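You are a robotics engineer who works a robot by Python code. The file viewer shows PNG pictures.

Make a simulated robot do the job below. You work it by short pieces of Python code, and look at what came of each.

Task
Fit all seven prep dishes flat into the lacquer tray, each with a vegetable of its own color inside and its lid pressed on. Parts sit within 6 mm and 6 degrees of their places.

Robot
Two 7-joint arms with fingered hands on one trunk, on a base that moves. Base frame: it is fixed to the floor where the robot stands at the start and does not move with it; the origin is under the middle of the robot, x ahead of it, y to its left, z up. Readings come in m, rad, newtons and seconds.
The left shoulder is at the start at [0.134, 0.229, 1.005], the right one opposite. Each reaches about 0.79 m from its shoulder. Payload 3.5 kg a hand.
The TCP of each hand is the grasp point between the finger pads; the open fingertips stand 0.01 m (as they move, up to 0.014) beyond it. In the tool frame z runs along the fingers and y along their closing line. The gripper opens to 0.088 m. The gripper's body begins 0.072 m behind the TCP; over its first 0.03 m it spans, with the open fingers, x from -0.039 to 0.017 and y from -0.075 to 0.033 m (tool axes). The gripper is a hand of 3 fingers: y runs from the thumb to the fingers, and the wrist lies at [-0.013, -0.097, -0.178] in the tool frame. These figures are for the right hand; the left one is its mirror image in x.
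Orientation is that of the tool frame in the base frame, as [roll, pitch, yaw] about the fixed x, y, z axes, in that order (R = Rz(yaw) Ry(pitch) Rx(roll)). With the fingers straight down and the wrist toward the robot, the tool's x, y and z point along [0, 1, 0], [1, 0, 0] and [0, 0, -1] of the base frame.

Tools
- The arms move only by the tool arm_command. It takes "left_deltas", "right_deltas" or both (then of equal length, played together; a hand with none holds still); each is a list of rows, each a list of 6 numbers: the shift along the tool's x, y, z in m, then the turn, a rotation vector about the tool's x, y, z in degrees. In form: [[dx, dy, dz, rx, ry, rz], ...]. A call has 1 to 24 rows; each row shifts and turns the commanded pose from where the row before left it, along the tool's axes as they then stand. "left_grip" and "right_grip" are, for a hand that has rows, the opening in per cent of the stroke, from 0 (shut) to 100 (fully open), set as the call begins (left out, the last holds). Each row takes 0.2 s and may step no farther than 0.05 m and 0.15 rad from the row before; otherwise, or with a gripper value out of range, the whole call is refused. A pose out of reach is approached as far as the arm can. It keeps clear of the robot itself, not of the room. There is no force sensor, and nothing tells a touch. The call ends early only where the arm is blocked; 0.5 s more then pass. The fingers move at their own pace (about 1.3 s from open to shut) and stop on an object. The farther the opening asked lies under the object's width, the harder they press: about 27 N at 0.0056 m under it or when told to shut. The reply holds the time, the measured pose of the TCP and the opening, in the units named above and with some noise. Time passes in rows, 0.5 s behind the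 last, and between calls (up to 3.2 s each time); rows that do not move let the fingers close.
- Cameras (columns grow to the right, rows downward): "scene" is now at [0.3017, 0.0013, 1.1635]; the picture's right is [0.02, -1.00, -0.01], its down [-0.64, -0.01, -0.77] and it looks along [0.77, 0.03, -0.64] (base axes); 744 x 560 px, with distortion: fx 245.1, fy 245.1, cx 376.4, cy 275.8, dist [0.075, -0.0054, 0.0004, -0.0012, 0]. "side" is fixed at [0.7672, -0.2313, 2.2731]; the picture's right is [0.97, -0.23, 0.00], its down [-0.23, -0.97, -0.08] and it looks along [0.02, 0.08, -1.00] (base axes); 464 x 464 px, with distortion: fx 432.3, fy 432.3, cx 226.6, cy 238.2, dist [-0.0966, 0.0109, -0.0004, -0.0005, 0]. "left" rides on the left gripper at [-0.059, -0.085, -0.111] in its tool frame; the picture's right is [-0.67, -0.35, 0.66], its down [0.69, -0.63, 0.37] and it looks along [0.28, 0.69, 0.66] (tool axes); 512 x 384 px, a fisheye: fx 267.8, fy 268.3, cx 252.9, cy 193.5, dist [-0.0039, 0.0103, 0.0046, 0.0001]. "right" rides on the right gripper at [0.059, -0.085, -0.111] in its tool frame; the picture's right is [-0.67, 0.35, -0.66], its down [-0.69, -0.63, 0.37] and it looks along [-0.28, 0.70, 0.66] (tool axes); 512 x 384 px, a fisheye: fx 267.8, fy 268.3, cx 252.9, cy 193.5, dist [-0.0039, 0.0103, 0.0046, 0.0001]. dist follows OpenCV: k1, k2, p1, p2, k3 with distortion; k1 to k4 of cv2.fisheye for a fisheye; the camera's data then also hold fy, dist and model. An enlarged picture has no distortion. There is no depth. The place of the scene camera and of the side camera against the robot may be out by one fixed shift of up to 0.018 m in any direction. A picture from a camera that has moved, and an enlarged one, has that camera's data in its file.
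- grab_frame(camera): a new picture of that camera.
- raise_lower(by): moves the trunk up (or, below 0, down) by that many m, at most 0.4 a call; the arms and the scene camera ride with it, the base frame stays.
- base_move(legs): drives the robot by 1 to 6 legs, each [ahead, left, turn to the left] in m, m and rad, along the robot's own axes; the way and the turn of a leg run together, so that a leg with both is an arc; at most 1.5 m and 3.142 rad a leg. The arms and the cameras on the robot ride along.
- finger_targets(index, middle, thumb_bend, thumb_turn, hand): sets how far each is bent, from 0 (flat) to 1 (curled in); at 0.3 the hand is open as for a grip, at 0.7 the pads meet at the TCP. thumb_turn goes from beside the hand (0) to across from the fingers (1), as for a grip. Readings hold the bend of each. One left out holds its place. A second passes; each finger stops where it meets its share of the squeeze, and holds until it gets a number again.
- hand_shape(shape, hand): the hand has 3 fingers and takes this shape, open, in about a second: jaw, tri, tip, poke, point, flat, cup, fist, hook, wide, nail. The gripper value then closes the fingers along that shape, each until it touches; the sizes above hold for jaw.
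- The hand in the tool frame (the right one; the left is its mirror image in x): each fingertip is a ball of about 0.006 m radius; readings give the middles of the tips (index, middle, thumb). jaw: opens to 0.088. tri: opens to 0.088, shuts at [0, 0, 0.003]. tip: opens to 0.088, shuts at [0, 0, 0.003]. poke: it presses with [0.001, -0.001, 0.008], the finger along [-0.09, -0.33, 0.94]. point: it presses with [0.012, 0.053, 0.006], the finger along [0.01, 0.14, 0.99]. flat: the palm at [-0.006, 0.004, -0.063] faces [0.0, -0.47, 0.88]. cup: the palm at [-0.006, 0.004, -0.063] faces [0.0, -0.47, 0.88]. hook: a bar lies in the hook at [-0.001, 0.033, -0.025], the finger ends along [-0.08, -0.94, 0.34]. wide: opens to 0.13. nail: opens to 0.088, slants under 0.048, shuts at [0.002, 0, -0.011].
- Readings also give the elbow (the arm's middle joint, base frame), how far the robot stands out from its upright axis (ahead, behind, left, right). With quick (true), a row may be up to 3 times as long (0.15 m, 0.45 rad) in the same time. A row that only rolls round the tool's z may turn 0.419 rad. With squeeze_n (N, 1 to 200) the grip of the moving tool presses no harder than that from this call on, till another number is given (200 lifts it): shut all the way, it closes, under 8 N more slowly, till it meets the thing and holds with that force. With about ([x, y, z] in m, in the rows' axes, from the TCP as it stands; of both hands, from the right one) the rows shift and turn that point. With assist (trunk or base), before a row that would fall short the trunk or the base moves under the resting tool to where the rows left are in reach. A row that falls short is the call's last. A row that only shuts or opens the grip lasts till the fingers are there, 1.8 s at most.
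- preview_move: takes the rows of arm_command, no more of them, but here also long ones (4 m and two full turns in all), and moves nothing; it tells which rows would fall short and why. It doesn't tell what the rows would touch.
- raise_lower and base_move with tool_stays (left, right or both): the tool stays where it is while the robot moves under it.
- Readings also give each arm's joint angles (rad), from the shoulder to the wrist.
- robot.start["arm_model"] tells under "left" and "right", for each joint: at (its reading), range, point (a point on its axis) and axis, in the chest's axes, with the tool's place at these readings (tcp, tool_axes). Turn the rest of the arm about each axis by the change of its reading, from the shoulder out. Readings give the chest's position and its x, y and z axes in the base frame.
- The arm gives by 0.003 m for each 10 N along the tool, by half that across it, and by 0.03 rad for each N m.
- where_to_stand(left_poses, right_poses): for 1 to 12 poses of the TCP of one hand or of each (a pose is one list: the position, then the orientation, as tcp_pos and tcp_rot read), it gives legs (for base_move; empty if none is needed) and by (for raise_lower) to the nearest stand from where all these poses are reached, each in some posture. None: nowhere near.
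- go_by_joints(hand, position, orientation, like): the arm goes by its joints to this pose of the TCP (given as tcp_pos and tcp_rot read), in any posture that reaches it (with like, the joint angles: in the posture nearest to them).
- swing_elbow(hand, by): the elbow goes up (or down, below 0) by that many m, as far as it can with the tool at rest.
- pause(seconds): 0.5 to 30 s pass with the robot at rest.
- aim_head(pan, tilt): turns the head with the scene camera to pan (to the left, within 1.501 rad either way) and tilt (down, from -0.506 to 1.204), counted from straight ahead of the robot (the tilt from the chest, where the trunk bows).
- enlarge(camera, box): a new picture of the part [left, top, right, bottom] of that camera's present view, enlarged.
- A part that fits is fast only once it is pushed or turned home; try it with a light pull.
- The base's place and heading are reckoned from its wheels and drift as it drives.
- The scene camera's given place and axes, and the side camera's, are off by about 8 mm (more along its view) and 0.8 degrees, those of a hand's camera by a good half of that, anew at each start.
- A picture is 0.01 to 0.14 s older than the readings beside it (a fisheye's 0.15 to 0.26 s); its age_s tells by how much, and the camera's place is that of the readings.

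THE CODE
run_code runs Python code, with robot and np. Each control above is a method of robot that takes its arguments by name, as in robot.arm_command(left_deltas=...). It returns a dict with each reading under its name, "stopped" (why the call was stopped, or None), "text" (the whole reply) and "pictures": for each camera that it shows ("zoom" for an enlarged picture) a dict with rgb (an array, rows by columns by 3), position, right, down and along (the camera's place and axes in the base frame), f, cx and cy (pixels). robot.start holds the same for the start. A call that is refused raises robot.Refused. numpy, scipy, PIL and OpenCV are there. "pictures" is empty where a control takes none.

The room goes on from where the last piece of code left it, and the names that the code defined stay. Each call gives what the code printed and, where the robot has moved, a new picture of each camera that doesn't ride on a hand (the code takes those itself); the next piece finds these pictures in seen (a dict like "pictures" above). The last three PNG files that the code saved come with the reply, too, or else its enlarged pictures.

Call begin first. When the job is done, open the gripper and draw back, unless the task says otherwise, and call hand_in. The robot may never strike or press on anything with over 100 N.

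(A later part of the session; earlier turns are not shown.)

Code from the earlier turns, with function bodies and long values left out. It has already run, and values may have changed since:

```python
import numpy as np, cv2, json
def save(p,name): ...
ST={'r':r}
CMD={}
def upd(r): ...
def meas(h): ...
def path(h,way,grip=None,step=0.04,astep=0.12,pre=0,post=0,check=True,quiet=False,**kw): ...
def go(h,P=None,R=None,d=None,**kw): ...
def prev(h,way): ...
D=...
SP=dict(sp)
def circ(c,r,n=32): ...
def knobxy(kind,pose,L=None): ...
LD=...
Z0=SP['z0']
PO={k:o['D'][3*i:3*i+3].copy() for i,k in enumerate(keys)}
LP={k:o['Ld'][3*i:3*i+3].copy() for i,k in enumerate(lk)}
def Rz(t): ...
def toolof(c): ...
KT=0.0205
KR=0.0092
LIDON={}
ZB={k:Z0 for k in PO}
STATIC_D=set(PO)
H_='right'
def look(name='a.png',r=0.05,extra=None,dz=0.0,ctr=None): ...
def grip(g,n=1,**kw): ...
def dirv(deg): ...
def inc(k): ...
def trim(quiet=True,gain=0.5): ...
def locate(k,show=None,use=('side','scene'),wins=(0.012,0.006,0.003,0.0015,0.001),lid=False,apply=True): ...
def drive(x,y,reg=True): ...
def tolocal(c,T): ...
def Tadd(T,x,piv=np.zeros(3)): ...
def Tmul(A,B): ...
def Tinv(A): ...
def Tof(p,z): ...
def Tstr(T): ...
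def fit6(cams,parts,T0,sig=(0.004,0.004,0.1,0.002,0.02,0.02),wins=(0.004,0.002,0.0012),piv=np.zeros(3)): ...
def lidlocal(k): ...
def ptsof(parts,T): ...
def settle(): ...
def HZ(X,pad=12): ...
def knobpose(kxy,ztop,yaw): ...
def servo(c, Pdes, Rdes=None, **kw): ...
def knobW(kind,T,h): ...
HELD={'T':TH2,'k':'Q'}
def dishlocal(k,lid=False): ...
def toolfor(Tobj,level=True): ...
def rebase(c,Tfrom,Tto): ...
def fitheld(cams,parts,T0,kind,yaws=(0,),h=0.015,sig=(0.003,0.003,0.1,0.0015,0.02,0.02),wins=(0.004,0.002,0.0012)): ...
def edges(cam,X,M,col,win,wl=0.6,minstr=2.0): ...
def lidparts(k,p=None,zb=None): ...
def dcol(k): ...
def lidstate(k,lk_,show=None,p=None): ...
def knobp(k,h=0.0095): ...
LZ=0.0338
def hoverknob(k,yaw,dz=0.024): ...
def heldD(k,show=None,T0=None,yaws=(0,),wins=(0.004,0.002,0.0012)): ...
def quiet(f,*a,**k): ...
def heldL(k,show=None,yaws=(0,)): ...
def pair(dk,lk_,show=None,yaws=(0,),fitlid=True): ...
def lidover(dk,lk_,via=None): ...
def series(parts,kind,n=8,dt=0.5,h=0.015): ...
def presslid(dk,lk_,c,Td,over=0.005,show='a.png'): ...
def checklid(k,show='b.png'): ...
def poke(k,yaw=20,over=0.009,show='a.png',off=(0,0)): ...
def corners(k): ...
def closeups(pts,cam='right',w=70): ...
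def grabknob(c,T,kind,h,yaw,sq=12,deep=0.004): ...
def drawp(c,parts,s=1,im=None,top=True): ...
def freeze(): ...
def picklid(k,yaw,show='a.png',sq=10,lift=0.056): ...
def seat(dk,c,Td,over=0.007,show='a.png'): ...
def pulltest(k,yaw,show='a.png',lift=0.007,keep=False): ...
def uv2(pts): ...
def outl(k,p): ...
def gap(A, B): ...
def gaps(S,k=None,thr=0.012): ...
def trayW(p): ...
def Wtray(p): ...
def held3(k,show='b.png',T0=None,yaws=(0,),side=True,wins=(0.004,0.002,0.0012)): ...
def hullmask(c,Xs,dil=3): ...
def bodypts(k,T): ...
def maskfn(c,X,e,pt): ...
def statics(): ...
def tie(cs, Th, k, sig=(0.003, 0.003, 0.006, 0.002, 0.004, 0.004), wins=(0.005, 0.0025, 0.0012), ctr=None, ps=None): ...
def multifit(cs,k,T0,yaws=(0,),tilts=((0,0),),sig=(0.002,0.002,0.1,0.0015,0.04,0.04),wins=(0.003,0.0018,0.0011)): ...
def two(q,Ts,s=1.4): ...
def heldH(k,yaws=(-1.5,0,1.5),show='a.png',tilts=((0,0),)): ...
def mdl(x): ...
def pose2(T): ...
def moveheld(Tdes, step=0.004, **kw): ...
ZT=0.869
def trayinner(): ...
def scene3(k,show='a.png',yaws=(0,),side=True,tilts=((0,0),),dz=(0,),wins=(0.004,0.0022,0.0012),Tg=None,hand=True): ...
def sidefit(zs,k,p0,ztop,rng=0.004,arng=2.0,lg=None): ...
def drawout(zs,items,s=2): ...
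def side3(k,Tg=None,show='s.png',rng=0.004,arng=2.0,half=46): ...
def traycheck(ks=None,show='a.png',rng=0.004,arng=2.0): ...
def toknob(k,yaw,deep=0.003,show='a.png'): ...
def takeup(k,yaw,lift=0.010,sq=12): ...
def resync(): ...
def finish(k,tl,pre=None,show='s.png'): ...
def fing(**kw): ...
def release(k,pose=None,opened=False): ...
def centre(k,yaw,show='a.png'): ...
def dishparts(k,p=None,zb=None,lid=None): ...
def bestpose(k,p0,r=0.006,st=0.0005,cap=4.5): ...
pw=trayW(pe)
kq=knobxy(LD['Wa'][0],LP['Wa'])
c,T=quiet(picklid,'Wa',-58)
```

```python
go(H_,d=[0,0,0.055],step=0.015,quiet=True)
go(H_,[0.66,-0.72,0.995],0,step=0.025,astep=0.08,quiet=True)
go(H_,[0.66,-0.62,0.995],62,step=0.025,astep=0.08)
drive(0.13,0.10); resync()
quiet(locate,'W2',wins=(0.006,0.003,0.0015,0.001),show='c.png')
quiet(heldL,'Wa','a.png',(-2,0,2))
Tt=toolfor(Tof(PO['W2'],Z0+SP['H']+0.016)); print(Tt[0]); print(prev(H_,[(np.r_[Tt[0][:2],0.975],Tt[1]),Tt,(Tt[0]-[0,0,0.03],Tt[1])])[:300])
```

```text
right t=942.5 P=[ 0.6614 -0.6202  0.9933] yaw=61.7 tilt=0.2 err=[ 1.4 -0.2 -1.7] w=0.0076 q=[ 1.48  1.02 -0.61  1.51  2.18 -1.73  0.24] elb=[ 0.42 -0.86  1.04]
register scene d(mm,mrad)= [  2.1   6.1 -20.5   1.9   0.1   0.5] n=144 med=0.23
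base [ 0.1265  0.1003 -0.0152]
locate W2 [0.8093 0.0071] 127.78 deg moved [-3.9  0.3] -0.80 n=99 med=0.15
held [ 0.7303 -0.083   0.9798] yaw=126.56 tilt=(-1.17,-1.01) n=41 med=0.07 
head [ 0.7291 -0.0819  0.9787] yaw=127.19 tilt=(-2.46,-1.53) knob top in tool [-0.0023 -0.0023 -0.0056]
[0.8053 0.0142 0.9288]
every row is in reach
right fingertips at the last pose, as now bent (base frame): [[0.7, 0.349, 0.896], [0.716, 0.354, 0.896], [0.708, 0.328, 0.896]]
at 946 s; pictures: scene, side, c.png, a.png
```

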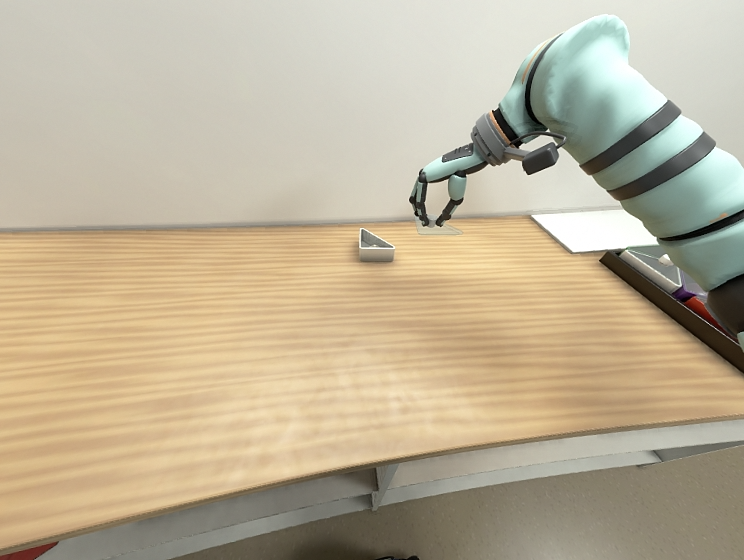

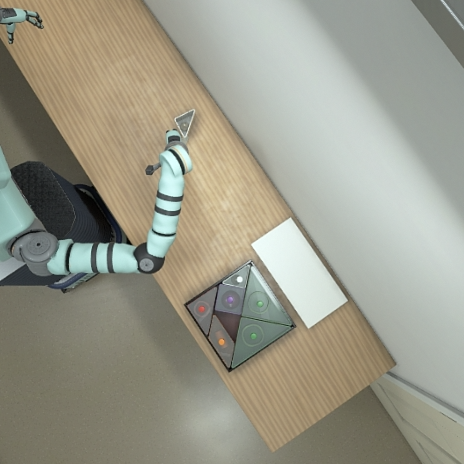

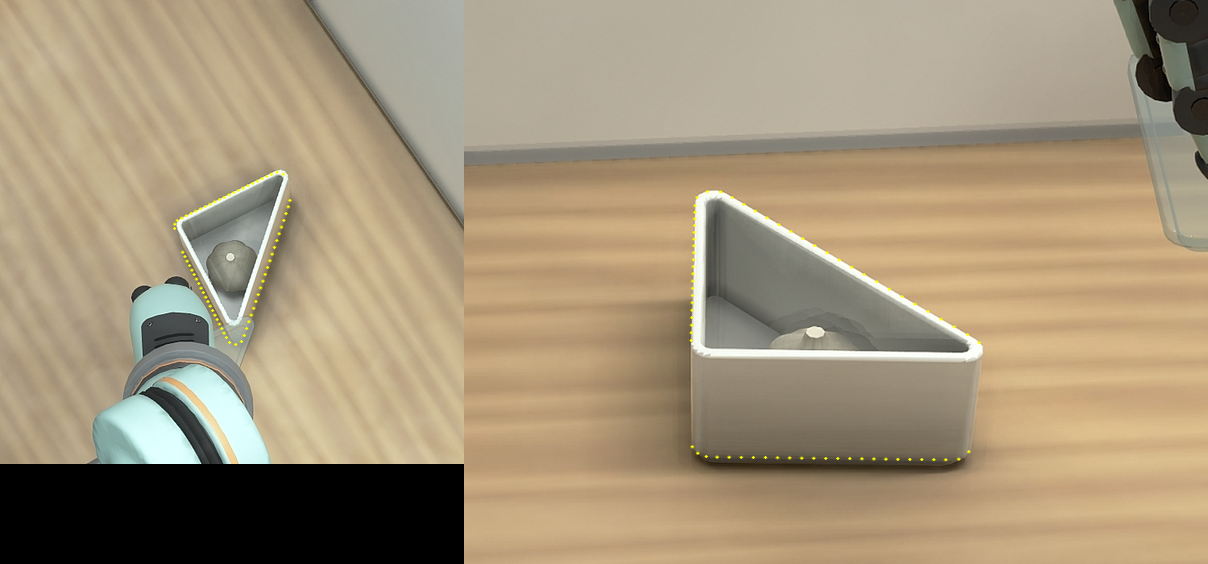

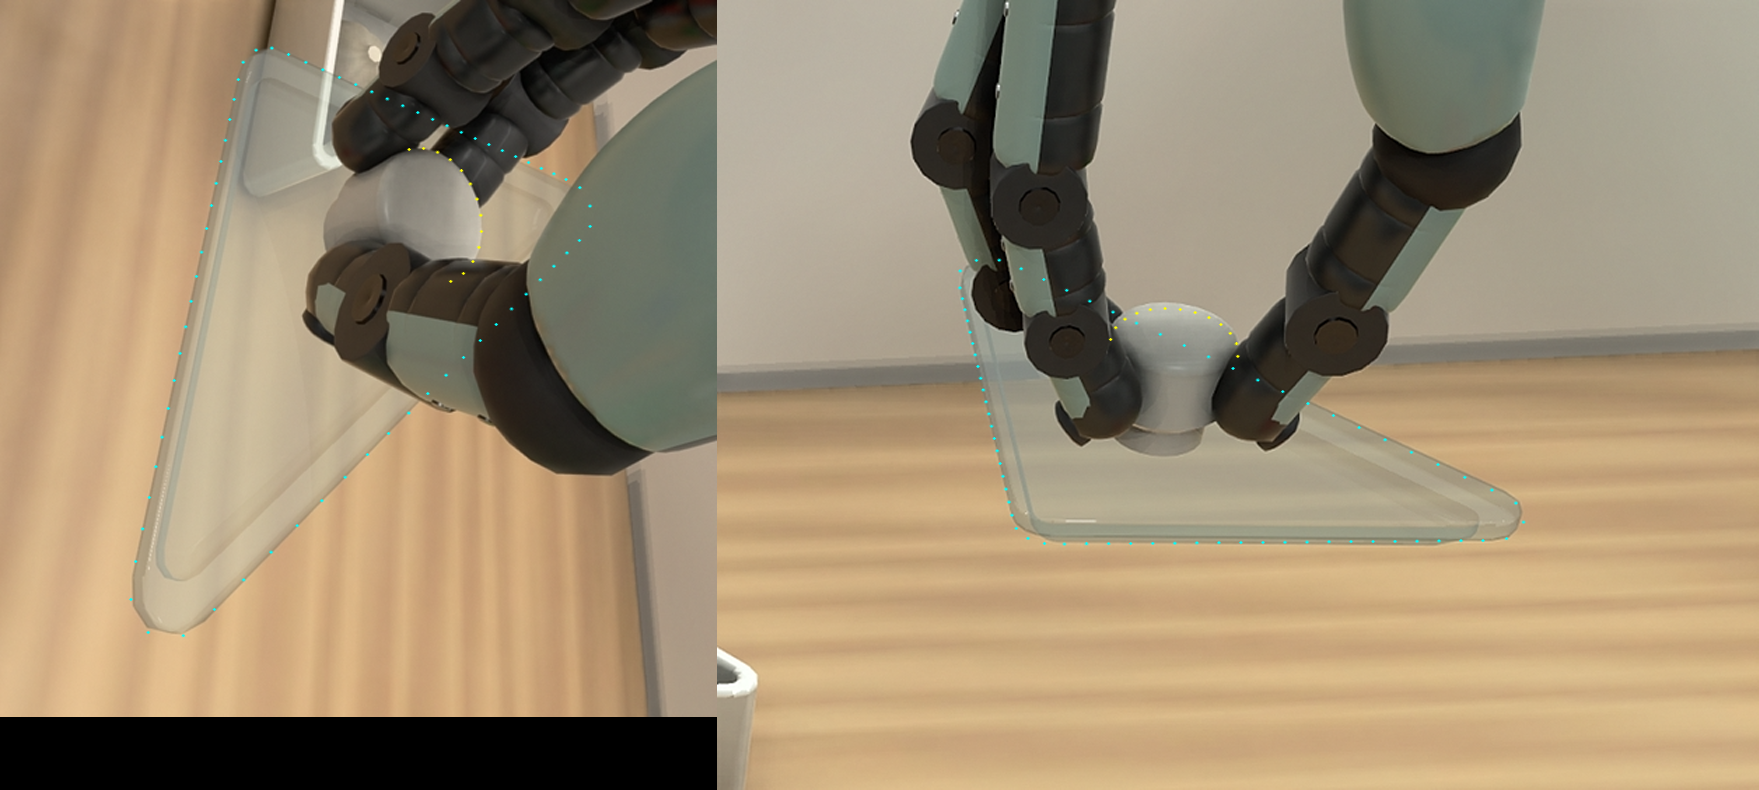

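```python
W2side=np.array([0.8132,0.0068,2.2441])
quiet(locate,'W2',use=('scene',),wins=(0.004,0.002,0.001))
c,Td,Tl=quiet(lidover,'W2','Wa')
```

```text
locate W2 [0.809 0.007] 127.74 deg moved [-0.3 -0.1] -0.04 n=61 med=0.08
right t=948.1 P=[0.8061 0.0144 0.9308] yaw=62.3 tilt=1.5 err=[1.1 0.3 2. ] w=0.0071 q=[ 1.58  0.63 -0.69  1.02  1.95 -1.6  -0.01] elb=[ 0.53 -0.21  1.02]
dish [0.8095 0.0079 0.8649] yaw=127.71 tilt=(0.00,0.00) n 44 36 
 predicted [ 0.0006 -0.0004  0.0496] yaw=-0.13 tilt=(0.05,0.16) 
 lid in dish [ 0.0003 -0.0009  0.0496] yaw=-0.03 tilt=(-0.30,1.43) n=74 med=0.11
right t=949.7 P=[0.806  0.0115 0.9217] yaw=62.2 tilt=3.1 err=[ 1.3 -1.5 -0.3] w=0.0071 q=[ 1.56  0.62 -0.68  1.01  1.96 -1.6  -0.02] elb=[ 0.53 -0.21  1.02]
dish [0.8109 0.0072 0.8641] yaw=127.69 tilt=(0.00,0.01) n 40 26 
 predicted [0.0004 0.0002 0.0423] yaw=-0.02 tilt=(-0.25,0.05) 
 lid in dish [0.0003 0.0004 0.0424] yaw=-0.23 tilt=(-0.57,1.19) n=56 med=0.20
at 950 s; pictures: scene, side, a.png, b.png
```

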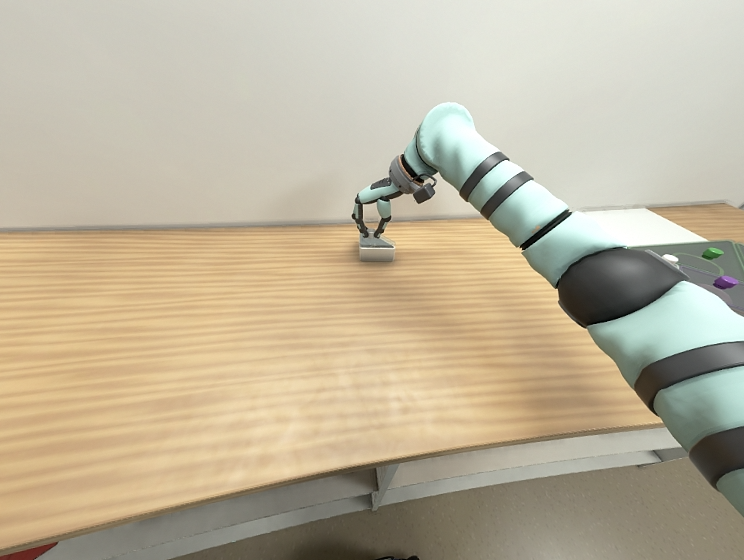

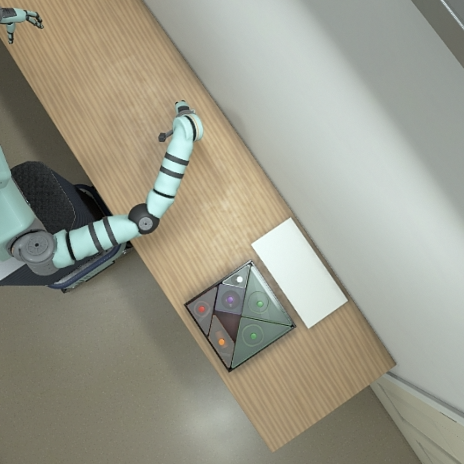

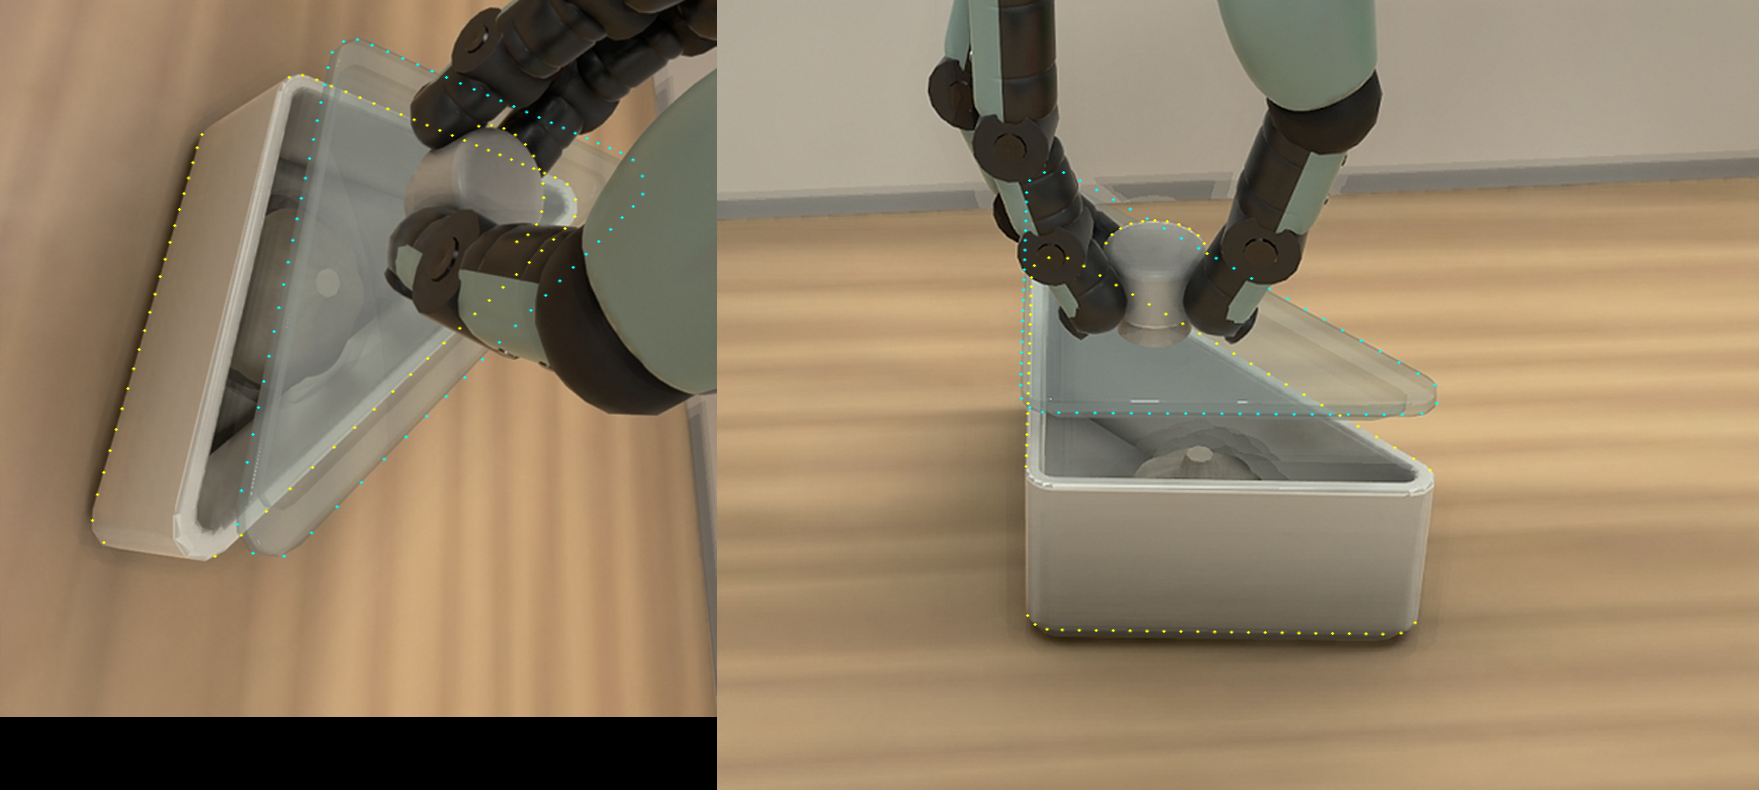

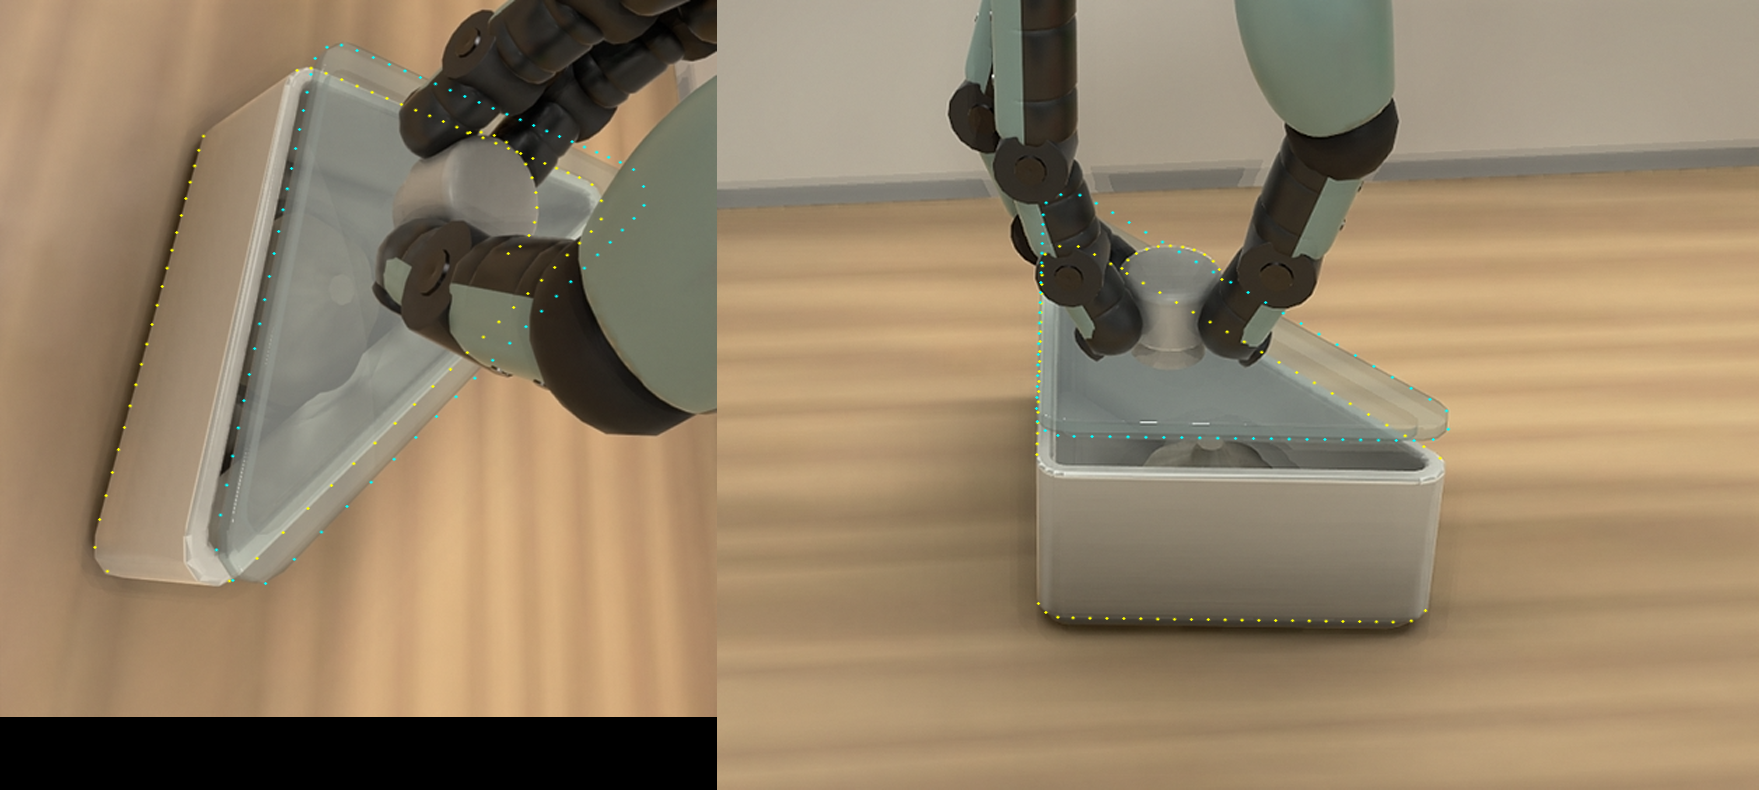

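```python
rel=Tmul(Tinv(Td),Tl); rel=(rel[0],Rz(np.radians(-0.15)))
HELD['T']=Tmul(Tinv(toolof(c)),Tmul(Td,rel))
def seat2(dk,c,Td,over=0.006,show='a.png'):
    Tt=toolfor((Td[0]+[0,0,LZ+0.003],Td[1])); servo(c,Tt[0],Tt[1],step=0.003,quiet=True)
    e0=meas(H_)[0][2]-CMD[H_][0][2]
    go(H_,d=[0,0,-0.003-over],step=0.0015,post=3,check=False,quiet=True)
    e1=meas(H_)[0][2]-CMD[H_][0][2]; print('give %.1f mm -> about %.0f N'%((e1-e0)*1000,(e1-e0)/0.0003))
    if show: look(show,r=0.06,dz=-0.02)
    go(H_,d=[0,0,over+0.001],step=0.002,quiet=True)
    fing(index=0.57,middle=0.57); fing(thumb_bend=0.57)
    go(H_,d=[0,0,0.02],step=0.005,quiet=True); go(H_,d=[0,0,0.03],step=0.015,quiet=True)
    upd(robot.hand_shape(shape='tri',hand=H_)); grip(42,1); LIDON[dk]=HELD['k']
quiet(seat2,'W2',c,Td,over=0.0055)
look('b.png',r=0.07,ctr=np.r_[PO['W2'][:2],Z0+0.03]);
quiet(locate,'W2',use=('scene',),wins=(0.003,0.002,0.001))
```

```text
give 4.5 mm -> about 15 N
fingers [0.59, 0.56, 0.6, 1.0] [[0.0088, 0.0167, 0.0034], [-0.0072, 0.0205, 0.0021], [0.0001, -0.0153, 0.0017]]
fingers [0.56, 0.56, 0.56, 1.0] [[0.0046, 0.0207, 0.0026], [-0.0085, 0.0208, 0.0034], [-0.0003, -0.0217, 0.0017]]
grip 42 w 0.0369 tips [[0.0078, 0.0242, 0.0022], [-0.0079, 0.0249, 0.0037], [0.0, -0.0237, 0.0025]]
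locate W2 [0.8111 0.0076] 126.68 deg moved [2.  0.6] -1.06 n=110 med=0.11
at 961 s; pictures: scene, side, a.png, b.png
```

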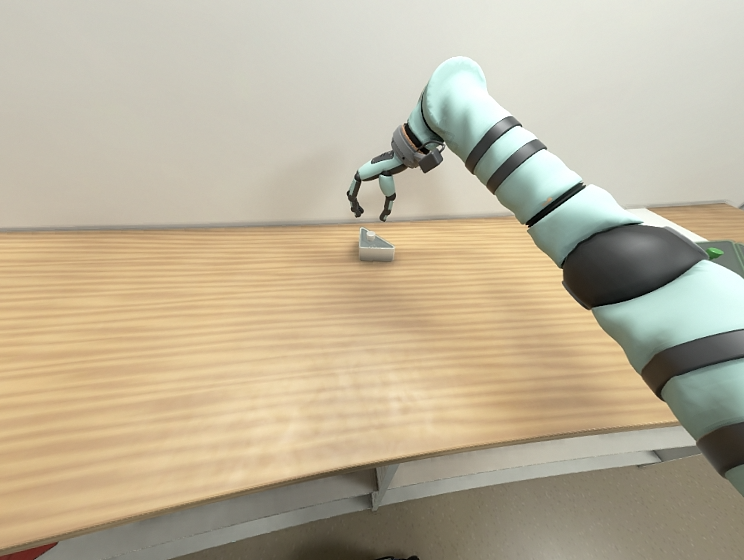

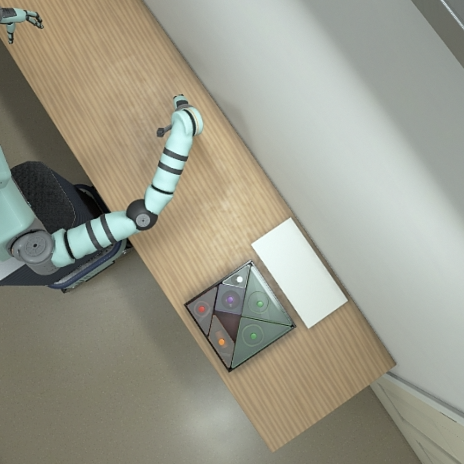

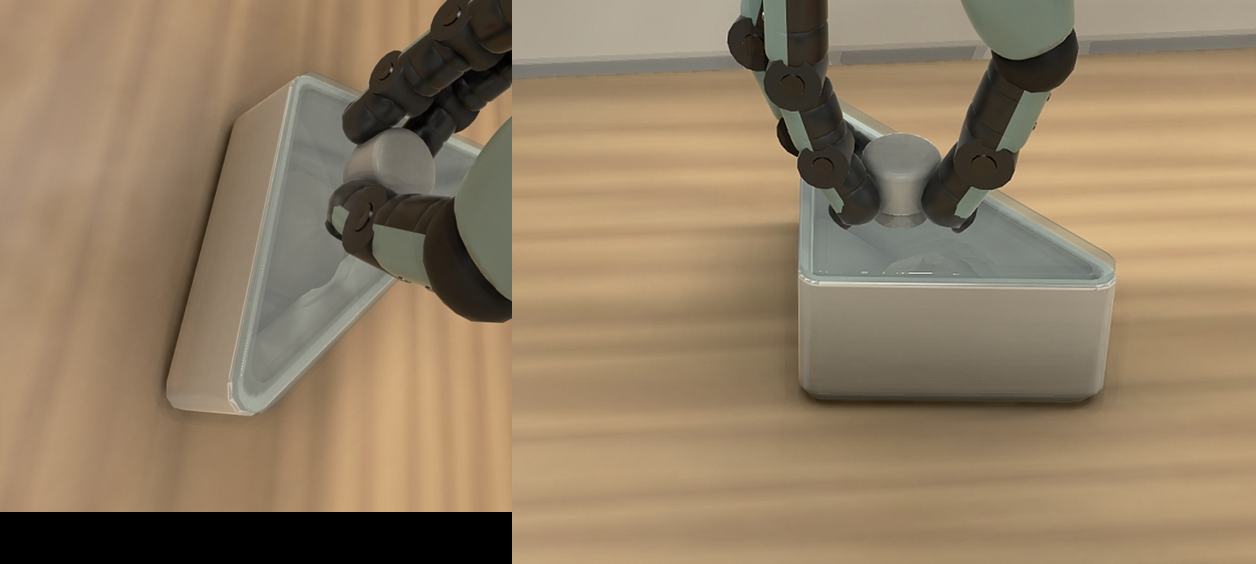

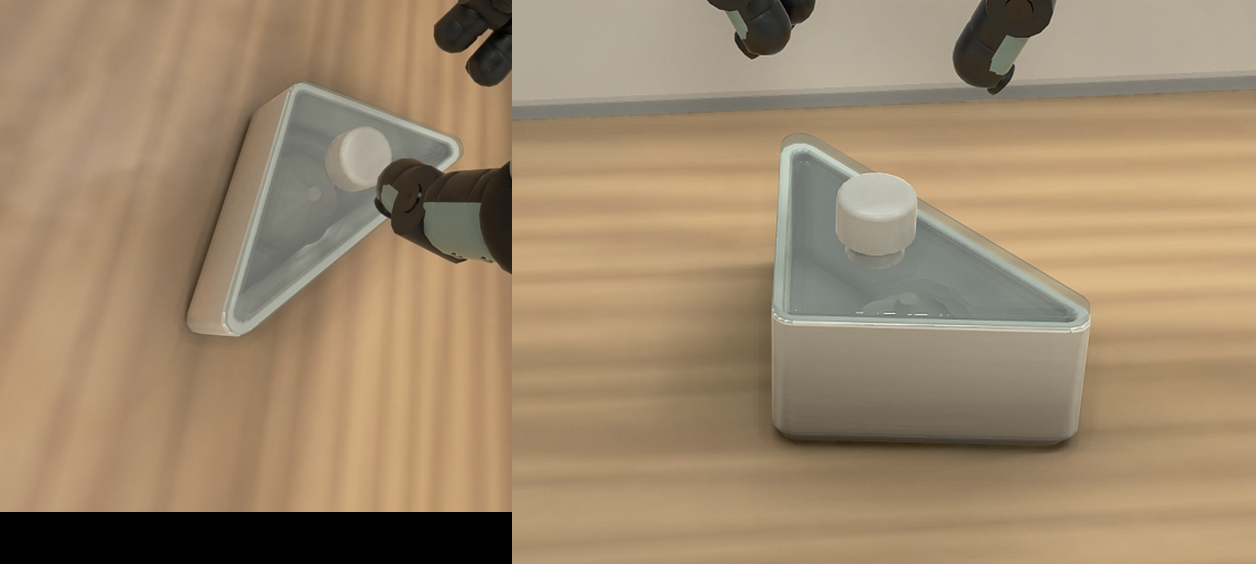

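```python
def toknob2(k,yaw,deep=0.002,show='a.png'):
    if ST['r']['right_shape']!='tri': upd(robot.hand_shape(shape='tri',hand=H_))
    kt=np.r_[inc(k),ZB[k]+LZ+KT]; P0=knobpose(kt[:2],kt[2],yaw)
    path(H_,[(np.r_[P0[:2],max(CMD[H_][0][2],P0[2]+0.05)],yaw),(P0+[0,0,0.022],yaw)],grip=42,quiet=True); trim(); settle()
    d=centre(k,yaw,None); assert np.abs(d).max()<0.006
    go(H_,np.r_[CMD[H_][0][:2]+d*0.8,P0[2]-deep],step=0.006,quiet=True); settle()
    d=centre(k,yaw,show); assert np.abs(d).max()<0.005
    if np.abs(d).max()>0.0007: go(H_,d=np.r_[d*0.8,0],quiet=True); settle()
resync()
quiet(toknob2,'W2',62,deep=0.0015)
takeup('W2',62,lift=0.010,sq=10)
look('b.png',r=0.06,dz=-0.025);
```

```text
Traceback (most recent call last):
  File "code152", line 7, in toknob2
    d=centre(k,yaw,show); assert np.abs(d).max()<0.005
  File "code141", line 6, in centre
    T=fit6([c],ps,T0,sig=(0.003,0.003,0.0005,0.0003,0.0005,0.0005),wins=(0.004,0.002,0.001))
  File "code46", line 18, in fit6
    x=bundle(np.zeros(6),lambda x:parts,lambda x:[tolocal(c,Tadd(T0,x,piv)) for c in cams],lambda x:x/np.array(sig),wins,cmask,verbose=False)
  File "code20", line 34, in bundle
    VI,PI,MM,FF,WW=map(np.concatenate,(VI,PI,MM,FF,WW))
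    ^^^^^^^^^^^^^^
ValueError: need at least one array to concatenate
at 964 s; pictures: scene, side, 2398_zoom.png, 2402_zoom.png
```

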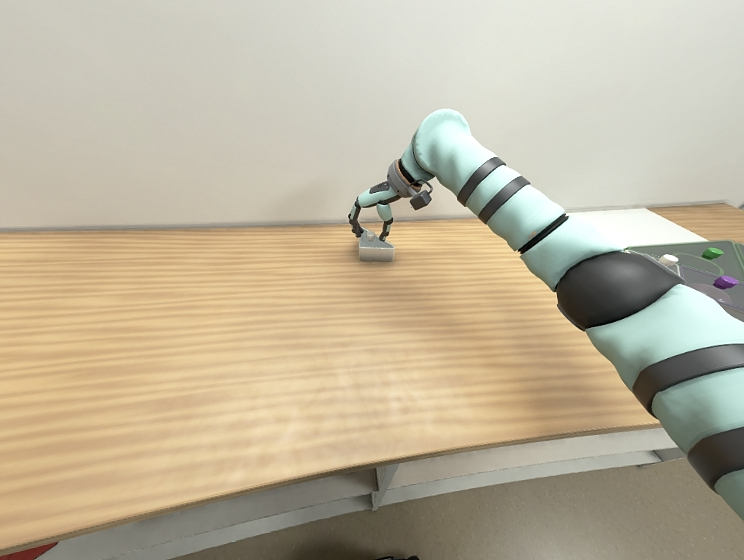

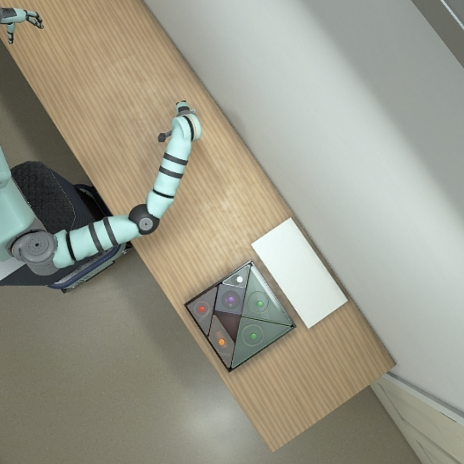

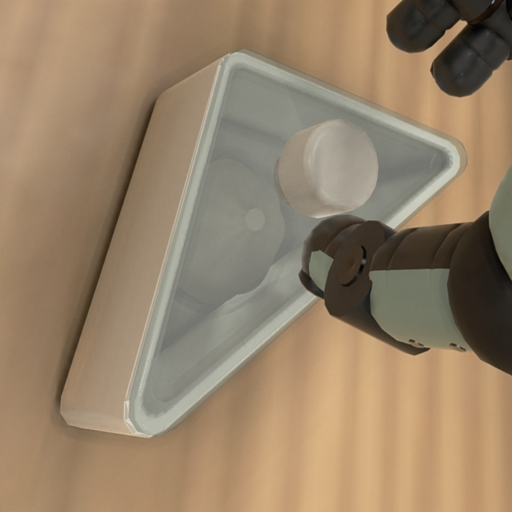

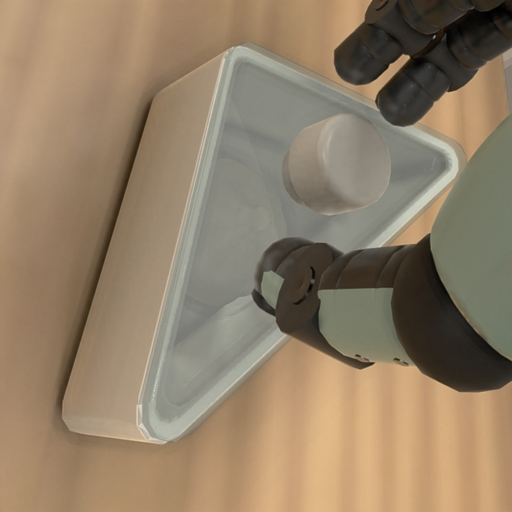

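```python
def centre(k,yaw,show='a.png'):
    T0=Tof(PO[k],ZB[k]); Pk,Nk=circ(knobxy(D[k][0],np.zeros(3)),KR,40); w=D[k][1]=='white'
    ps=[dict(P=Pk,N=Nk,zb=LZ+0.011,zt=LZ+KT,b=0.0015,col=None if w else 'c'+D[k][1],only='top',minstr=2.5 if w else 6,wl=0.4)]
    if w: ps.append(dict(dishlocal(k,True)[0],minstr=3))
    c=HZ(ptsof(dishlocal(k,True),T0))
    T=fit6([c],ps,T0,sig=(0.003,0.003,0.01 if w else 0.0005,0.0003,0.0005,0.0005),wins=(0.003,0.002,0.001))
    kt=knobW(D[k][0],T,LZ+KT); P,R=toolof(c); d=knobpose(kt[:2],0,yaw)[:2]-P[:2]
    print('seen',Tstr(T),'shift',(d*1000).round(1),'depth %.1f'%((kt[2]-P[2])*1000))
    if show: save(drawp(tolocal(c,T),dishlocal(k,True),1.4),show)
    return d
d=centre('W2',62); look('b.png',r=0.04);
```

```text
fit6 d= [ 0.8 -0.8 -0.4  0.1  0.   0. ] sd [0.2 0.3 4.6 0.3 0.5 0.5] n=45 med=0.02
seen [0.8119 0.0068 0.8635] yaw=126.65 tilt=(0.00,0.00) shift [-0.7  0.3] depth 3.6
at 964 s; pictures: a.png, b.png
```

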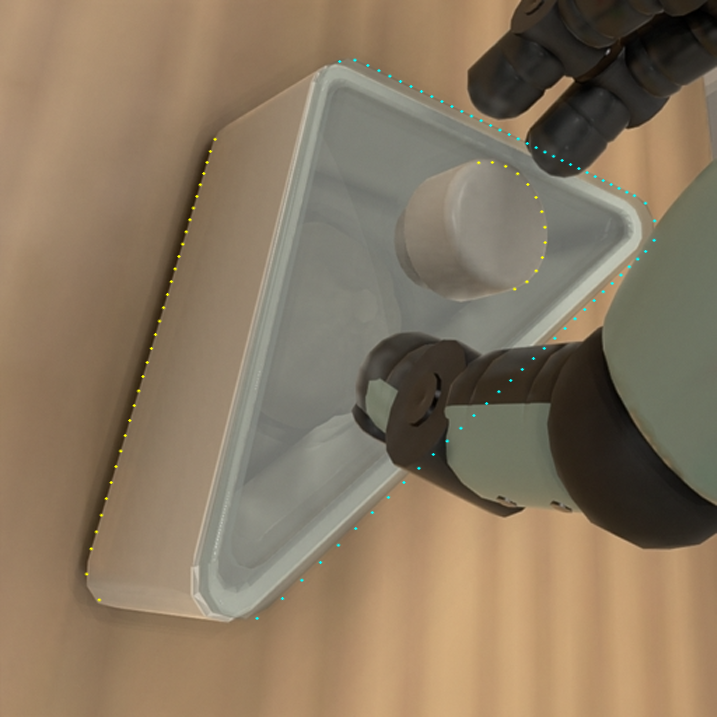

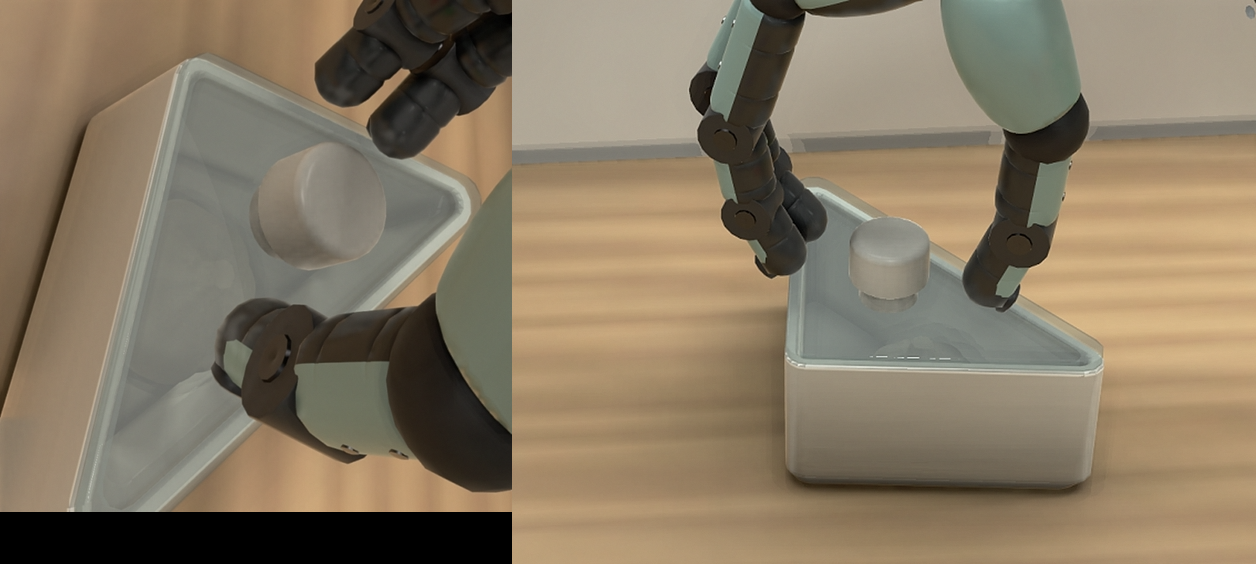

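```python
go(H_,d=[-0.0005,0.0002,-0.0005],quiet=True)
takeup('W2',62,lift=0.010,sq=10)
look('b.png',r=0.06,dz=-0.025);
```

```text
grip 0 w 0.0087 tips [[0.0081, 0.0122, 0.0045], [-0.0067, 0.011, 0.0026], [-0.0001, -0.0133, 0.0027]]
freeze fingers [0.63, 0.65, 0.66, 1.0] [[0.0081, 0.0122, 0.0045], [-0.0067, 0.011, 0.0026], [-0.0001, -0.0133, 0.0027]]
at 969 s; pictures: scene, side, b.png
```

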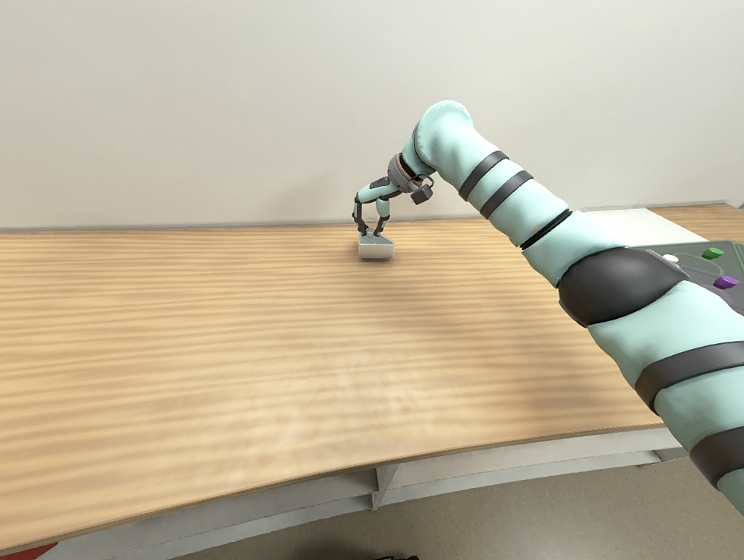

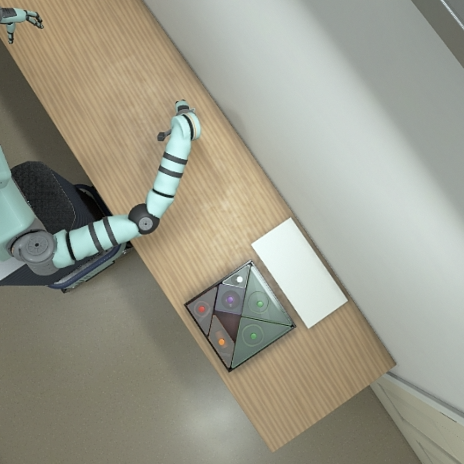

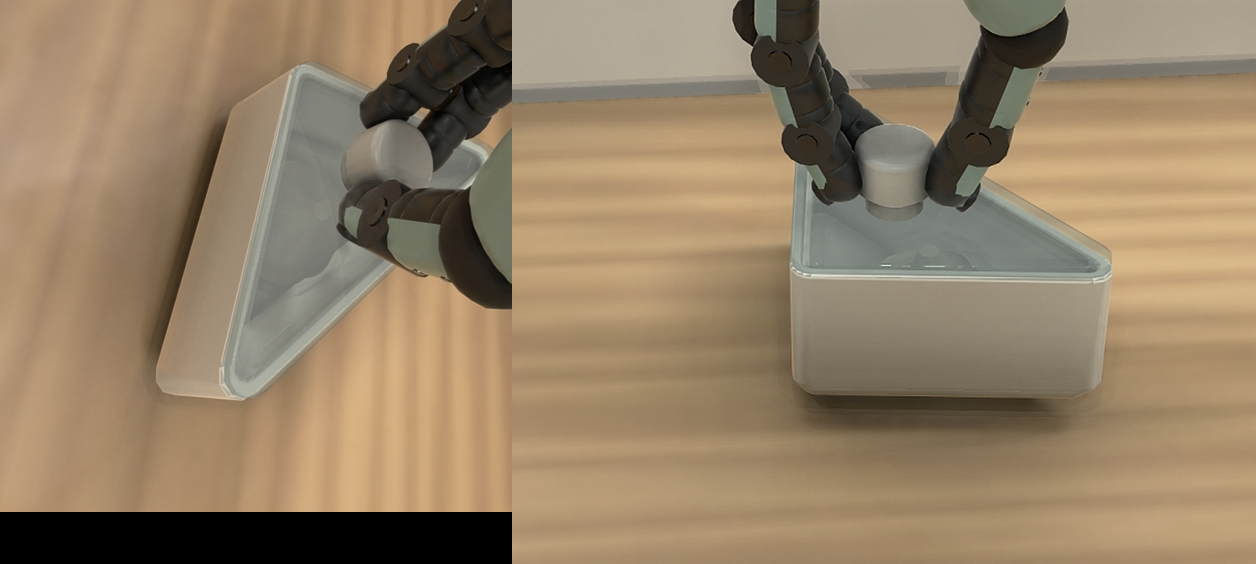

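```python
go(H_,d=[0,0,0.06],step=0.008,quiet=True)
go(H_,[0.70,-0.09,0.985],30,step=0.012,astep=0.06,quiet=True)
drive(0.04,-0.15); resync()
go(H_,[0.63,-0.35,0.975],-25,step=0.01,astep=0.06,quiet=True)
go(H_,d=[0,0,-0.05],step=0.008,quiet=True); settle()
T=scene3('W2',yaws=(-3,0,3),side=True)
```

```text
register scene d(mm,mrad)= [ 5.9 -7.7  6.2 -1.3  0.  -0.2] n=1015 med=0.55
base [ 0.0452 -0.1573 -0.006 ]
 tie scene [ 0.  -0.1  0.3 -0.8  0.5 -3.5] sd [0.5 0.6 2.  0.8 2.3 2.2] n=371 med=0.43
pred [ 0.6251 -0.3536  0.8755] yaw=40.12 tilt=(-0.27,0.12) 
fit  [ 0.6258 -0.3523  0.8744] yaw=40.37 tilt=(1.82,0.53) 84/102
in tray [ 17.7 258.5] 40.67 above floor 5.4 {'W2|left': -168.1} knob in tool [-0.0007 -0.      0.0014]
at 983 s; pictures: scene, side, a.png, s_a.png
```

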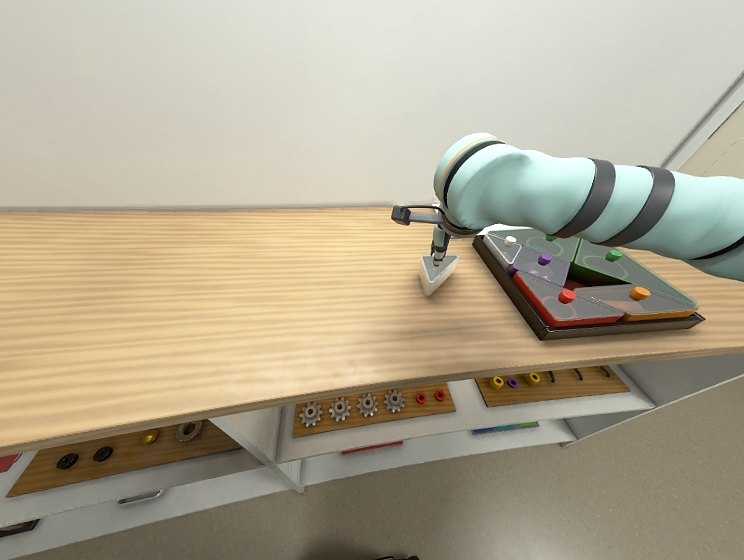

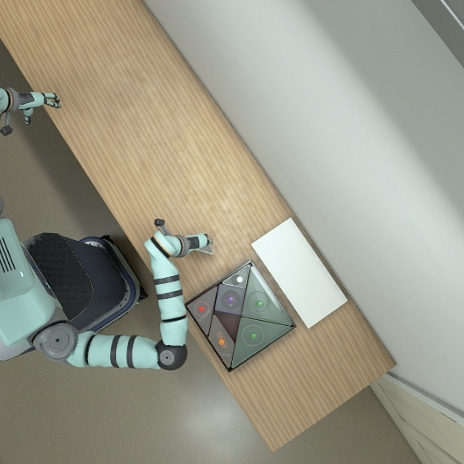

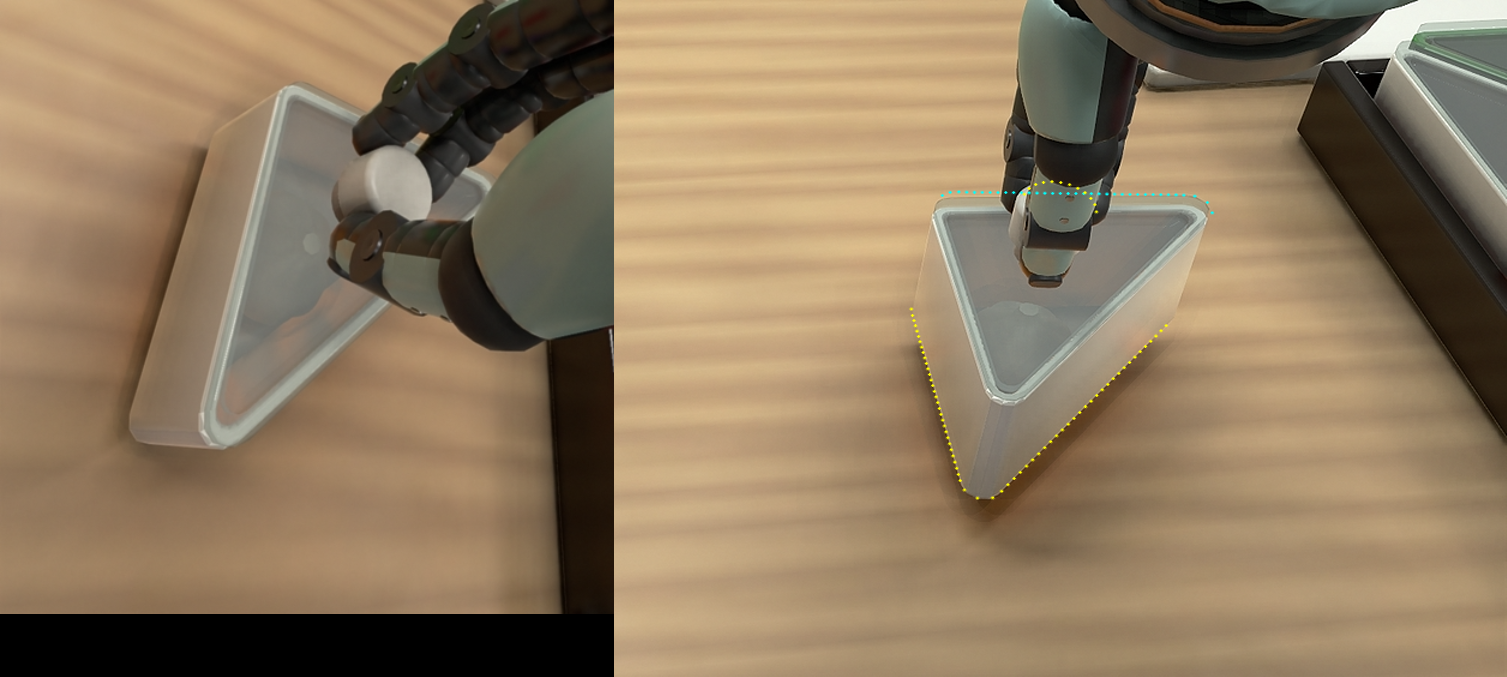

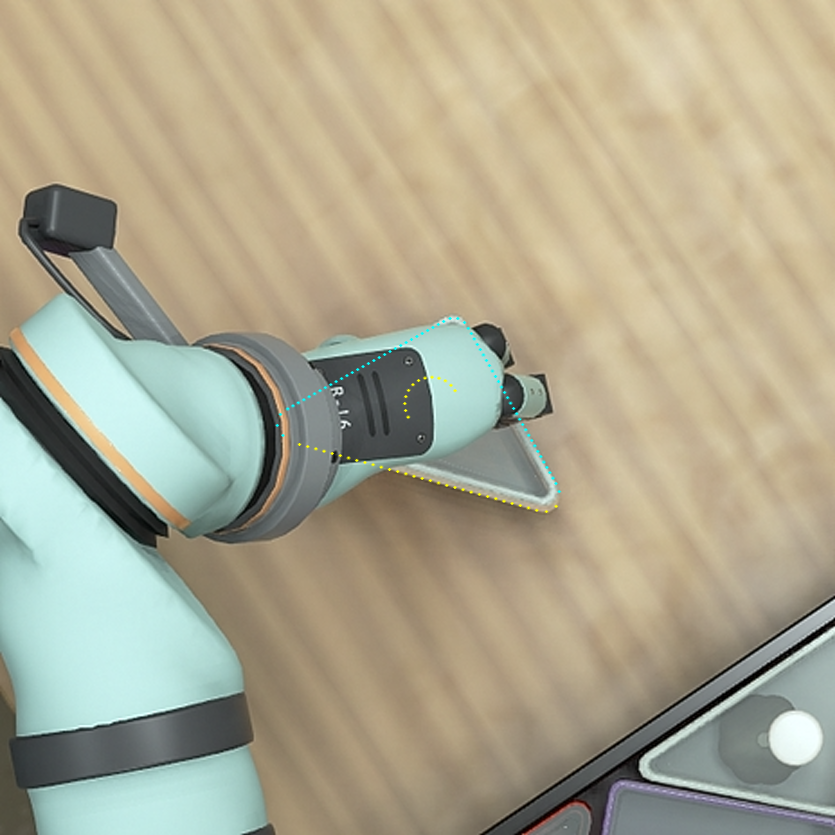

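```python
p=pose2(T); moveheld(Tof(p,Z0+0.004),step=0.003); moveheld(Tof(p,Z0-0.0005),step=0.001); settle()
go(H_,d=[0,0,0.0005],quiet=True); fing(index=0.57,middle=0.57); fing(thumb_bend=0.57)
go(H_,d=[0,0,0.018],step=0.005,quiet=True); go(H_,d=[0,0,0.035],step=0.015,quiet=True)
upd(robot.hand_shape(shape='tri',hand=H_)); grip(42,1)
PO['W2']=p; ZB['W2']=Z0; STATIC_D.add('W2')
go(H_,[0.63,-0.35,0.975],55,astep=0.1,quiet=True); settle()
quiet(locate,'W2',wins=(0.004,0.002,0.001),show='c.png')
quiet(toknob2,'W2',55,deep=0.002)
```

```text
fingers [0.57, 0.57, 0.65, 1.0] [[0.0088, 0.0194, 0.0044], [-0.0067, 0.0209, 0.0027], [-0.0008, -0.0129, 0.0033]]
fingers [0.56, 0.56, 0.56, 1.0] [[0.0061, 0.0212, 0.0035], [-0.0092, 0.0208, 0.0027], [-0.0002, -0.0217, 0.0023]]
grip 42 w 0.0359 tips [[0.0075, 0.0239, 0.004], [-0.0072, 0.0235, 0.0031], [-0.0009, -0.0241, 0.0037]]
locate W2 [ 0.6285 -0.3524] 41.38 deg moved [ 2.7 -0. ] 1.01 n=118 med=0.12
seen [ 0.6296 -0.3519  0.8635] yaw=41.46 tilt=(-0.00,0.00) shift [-0.  -1.5] depth -20.3
seen [ 0.6295 -0.3518  0.8635] yaw=41.36 tilt=(-0.00,0.00) shift [-0.2 -1.1] depth 3.3
at 1001 s; pictures: scene, side, c.png, a.png
```

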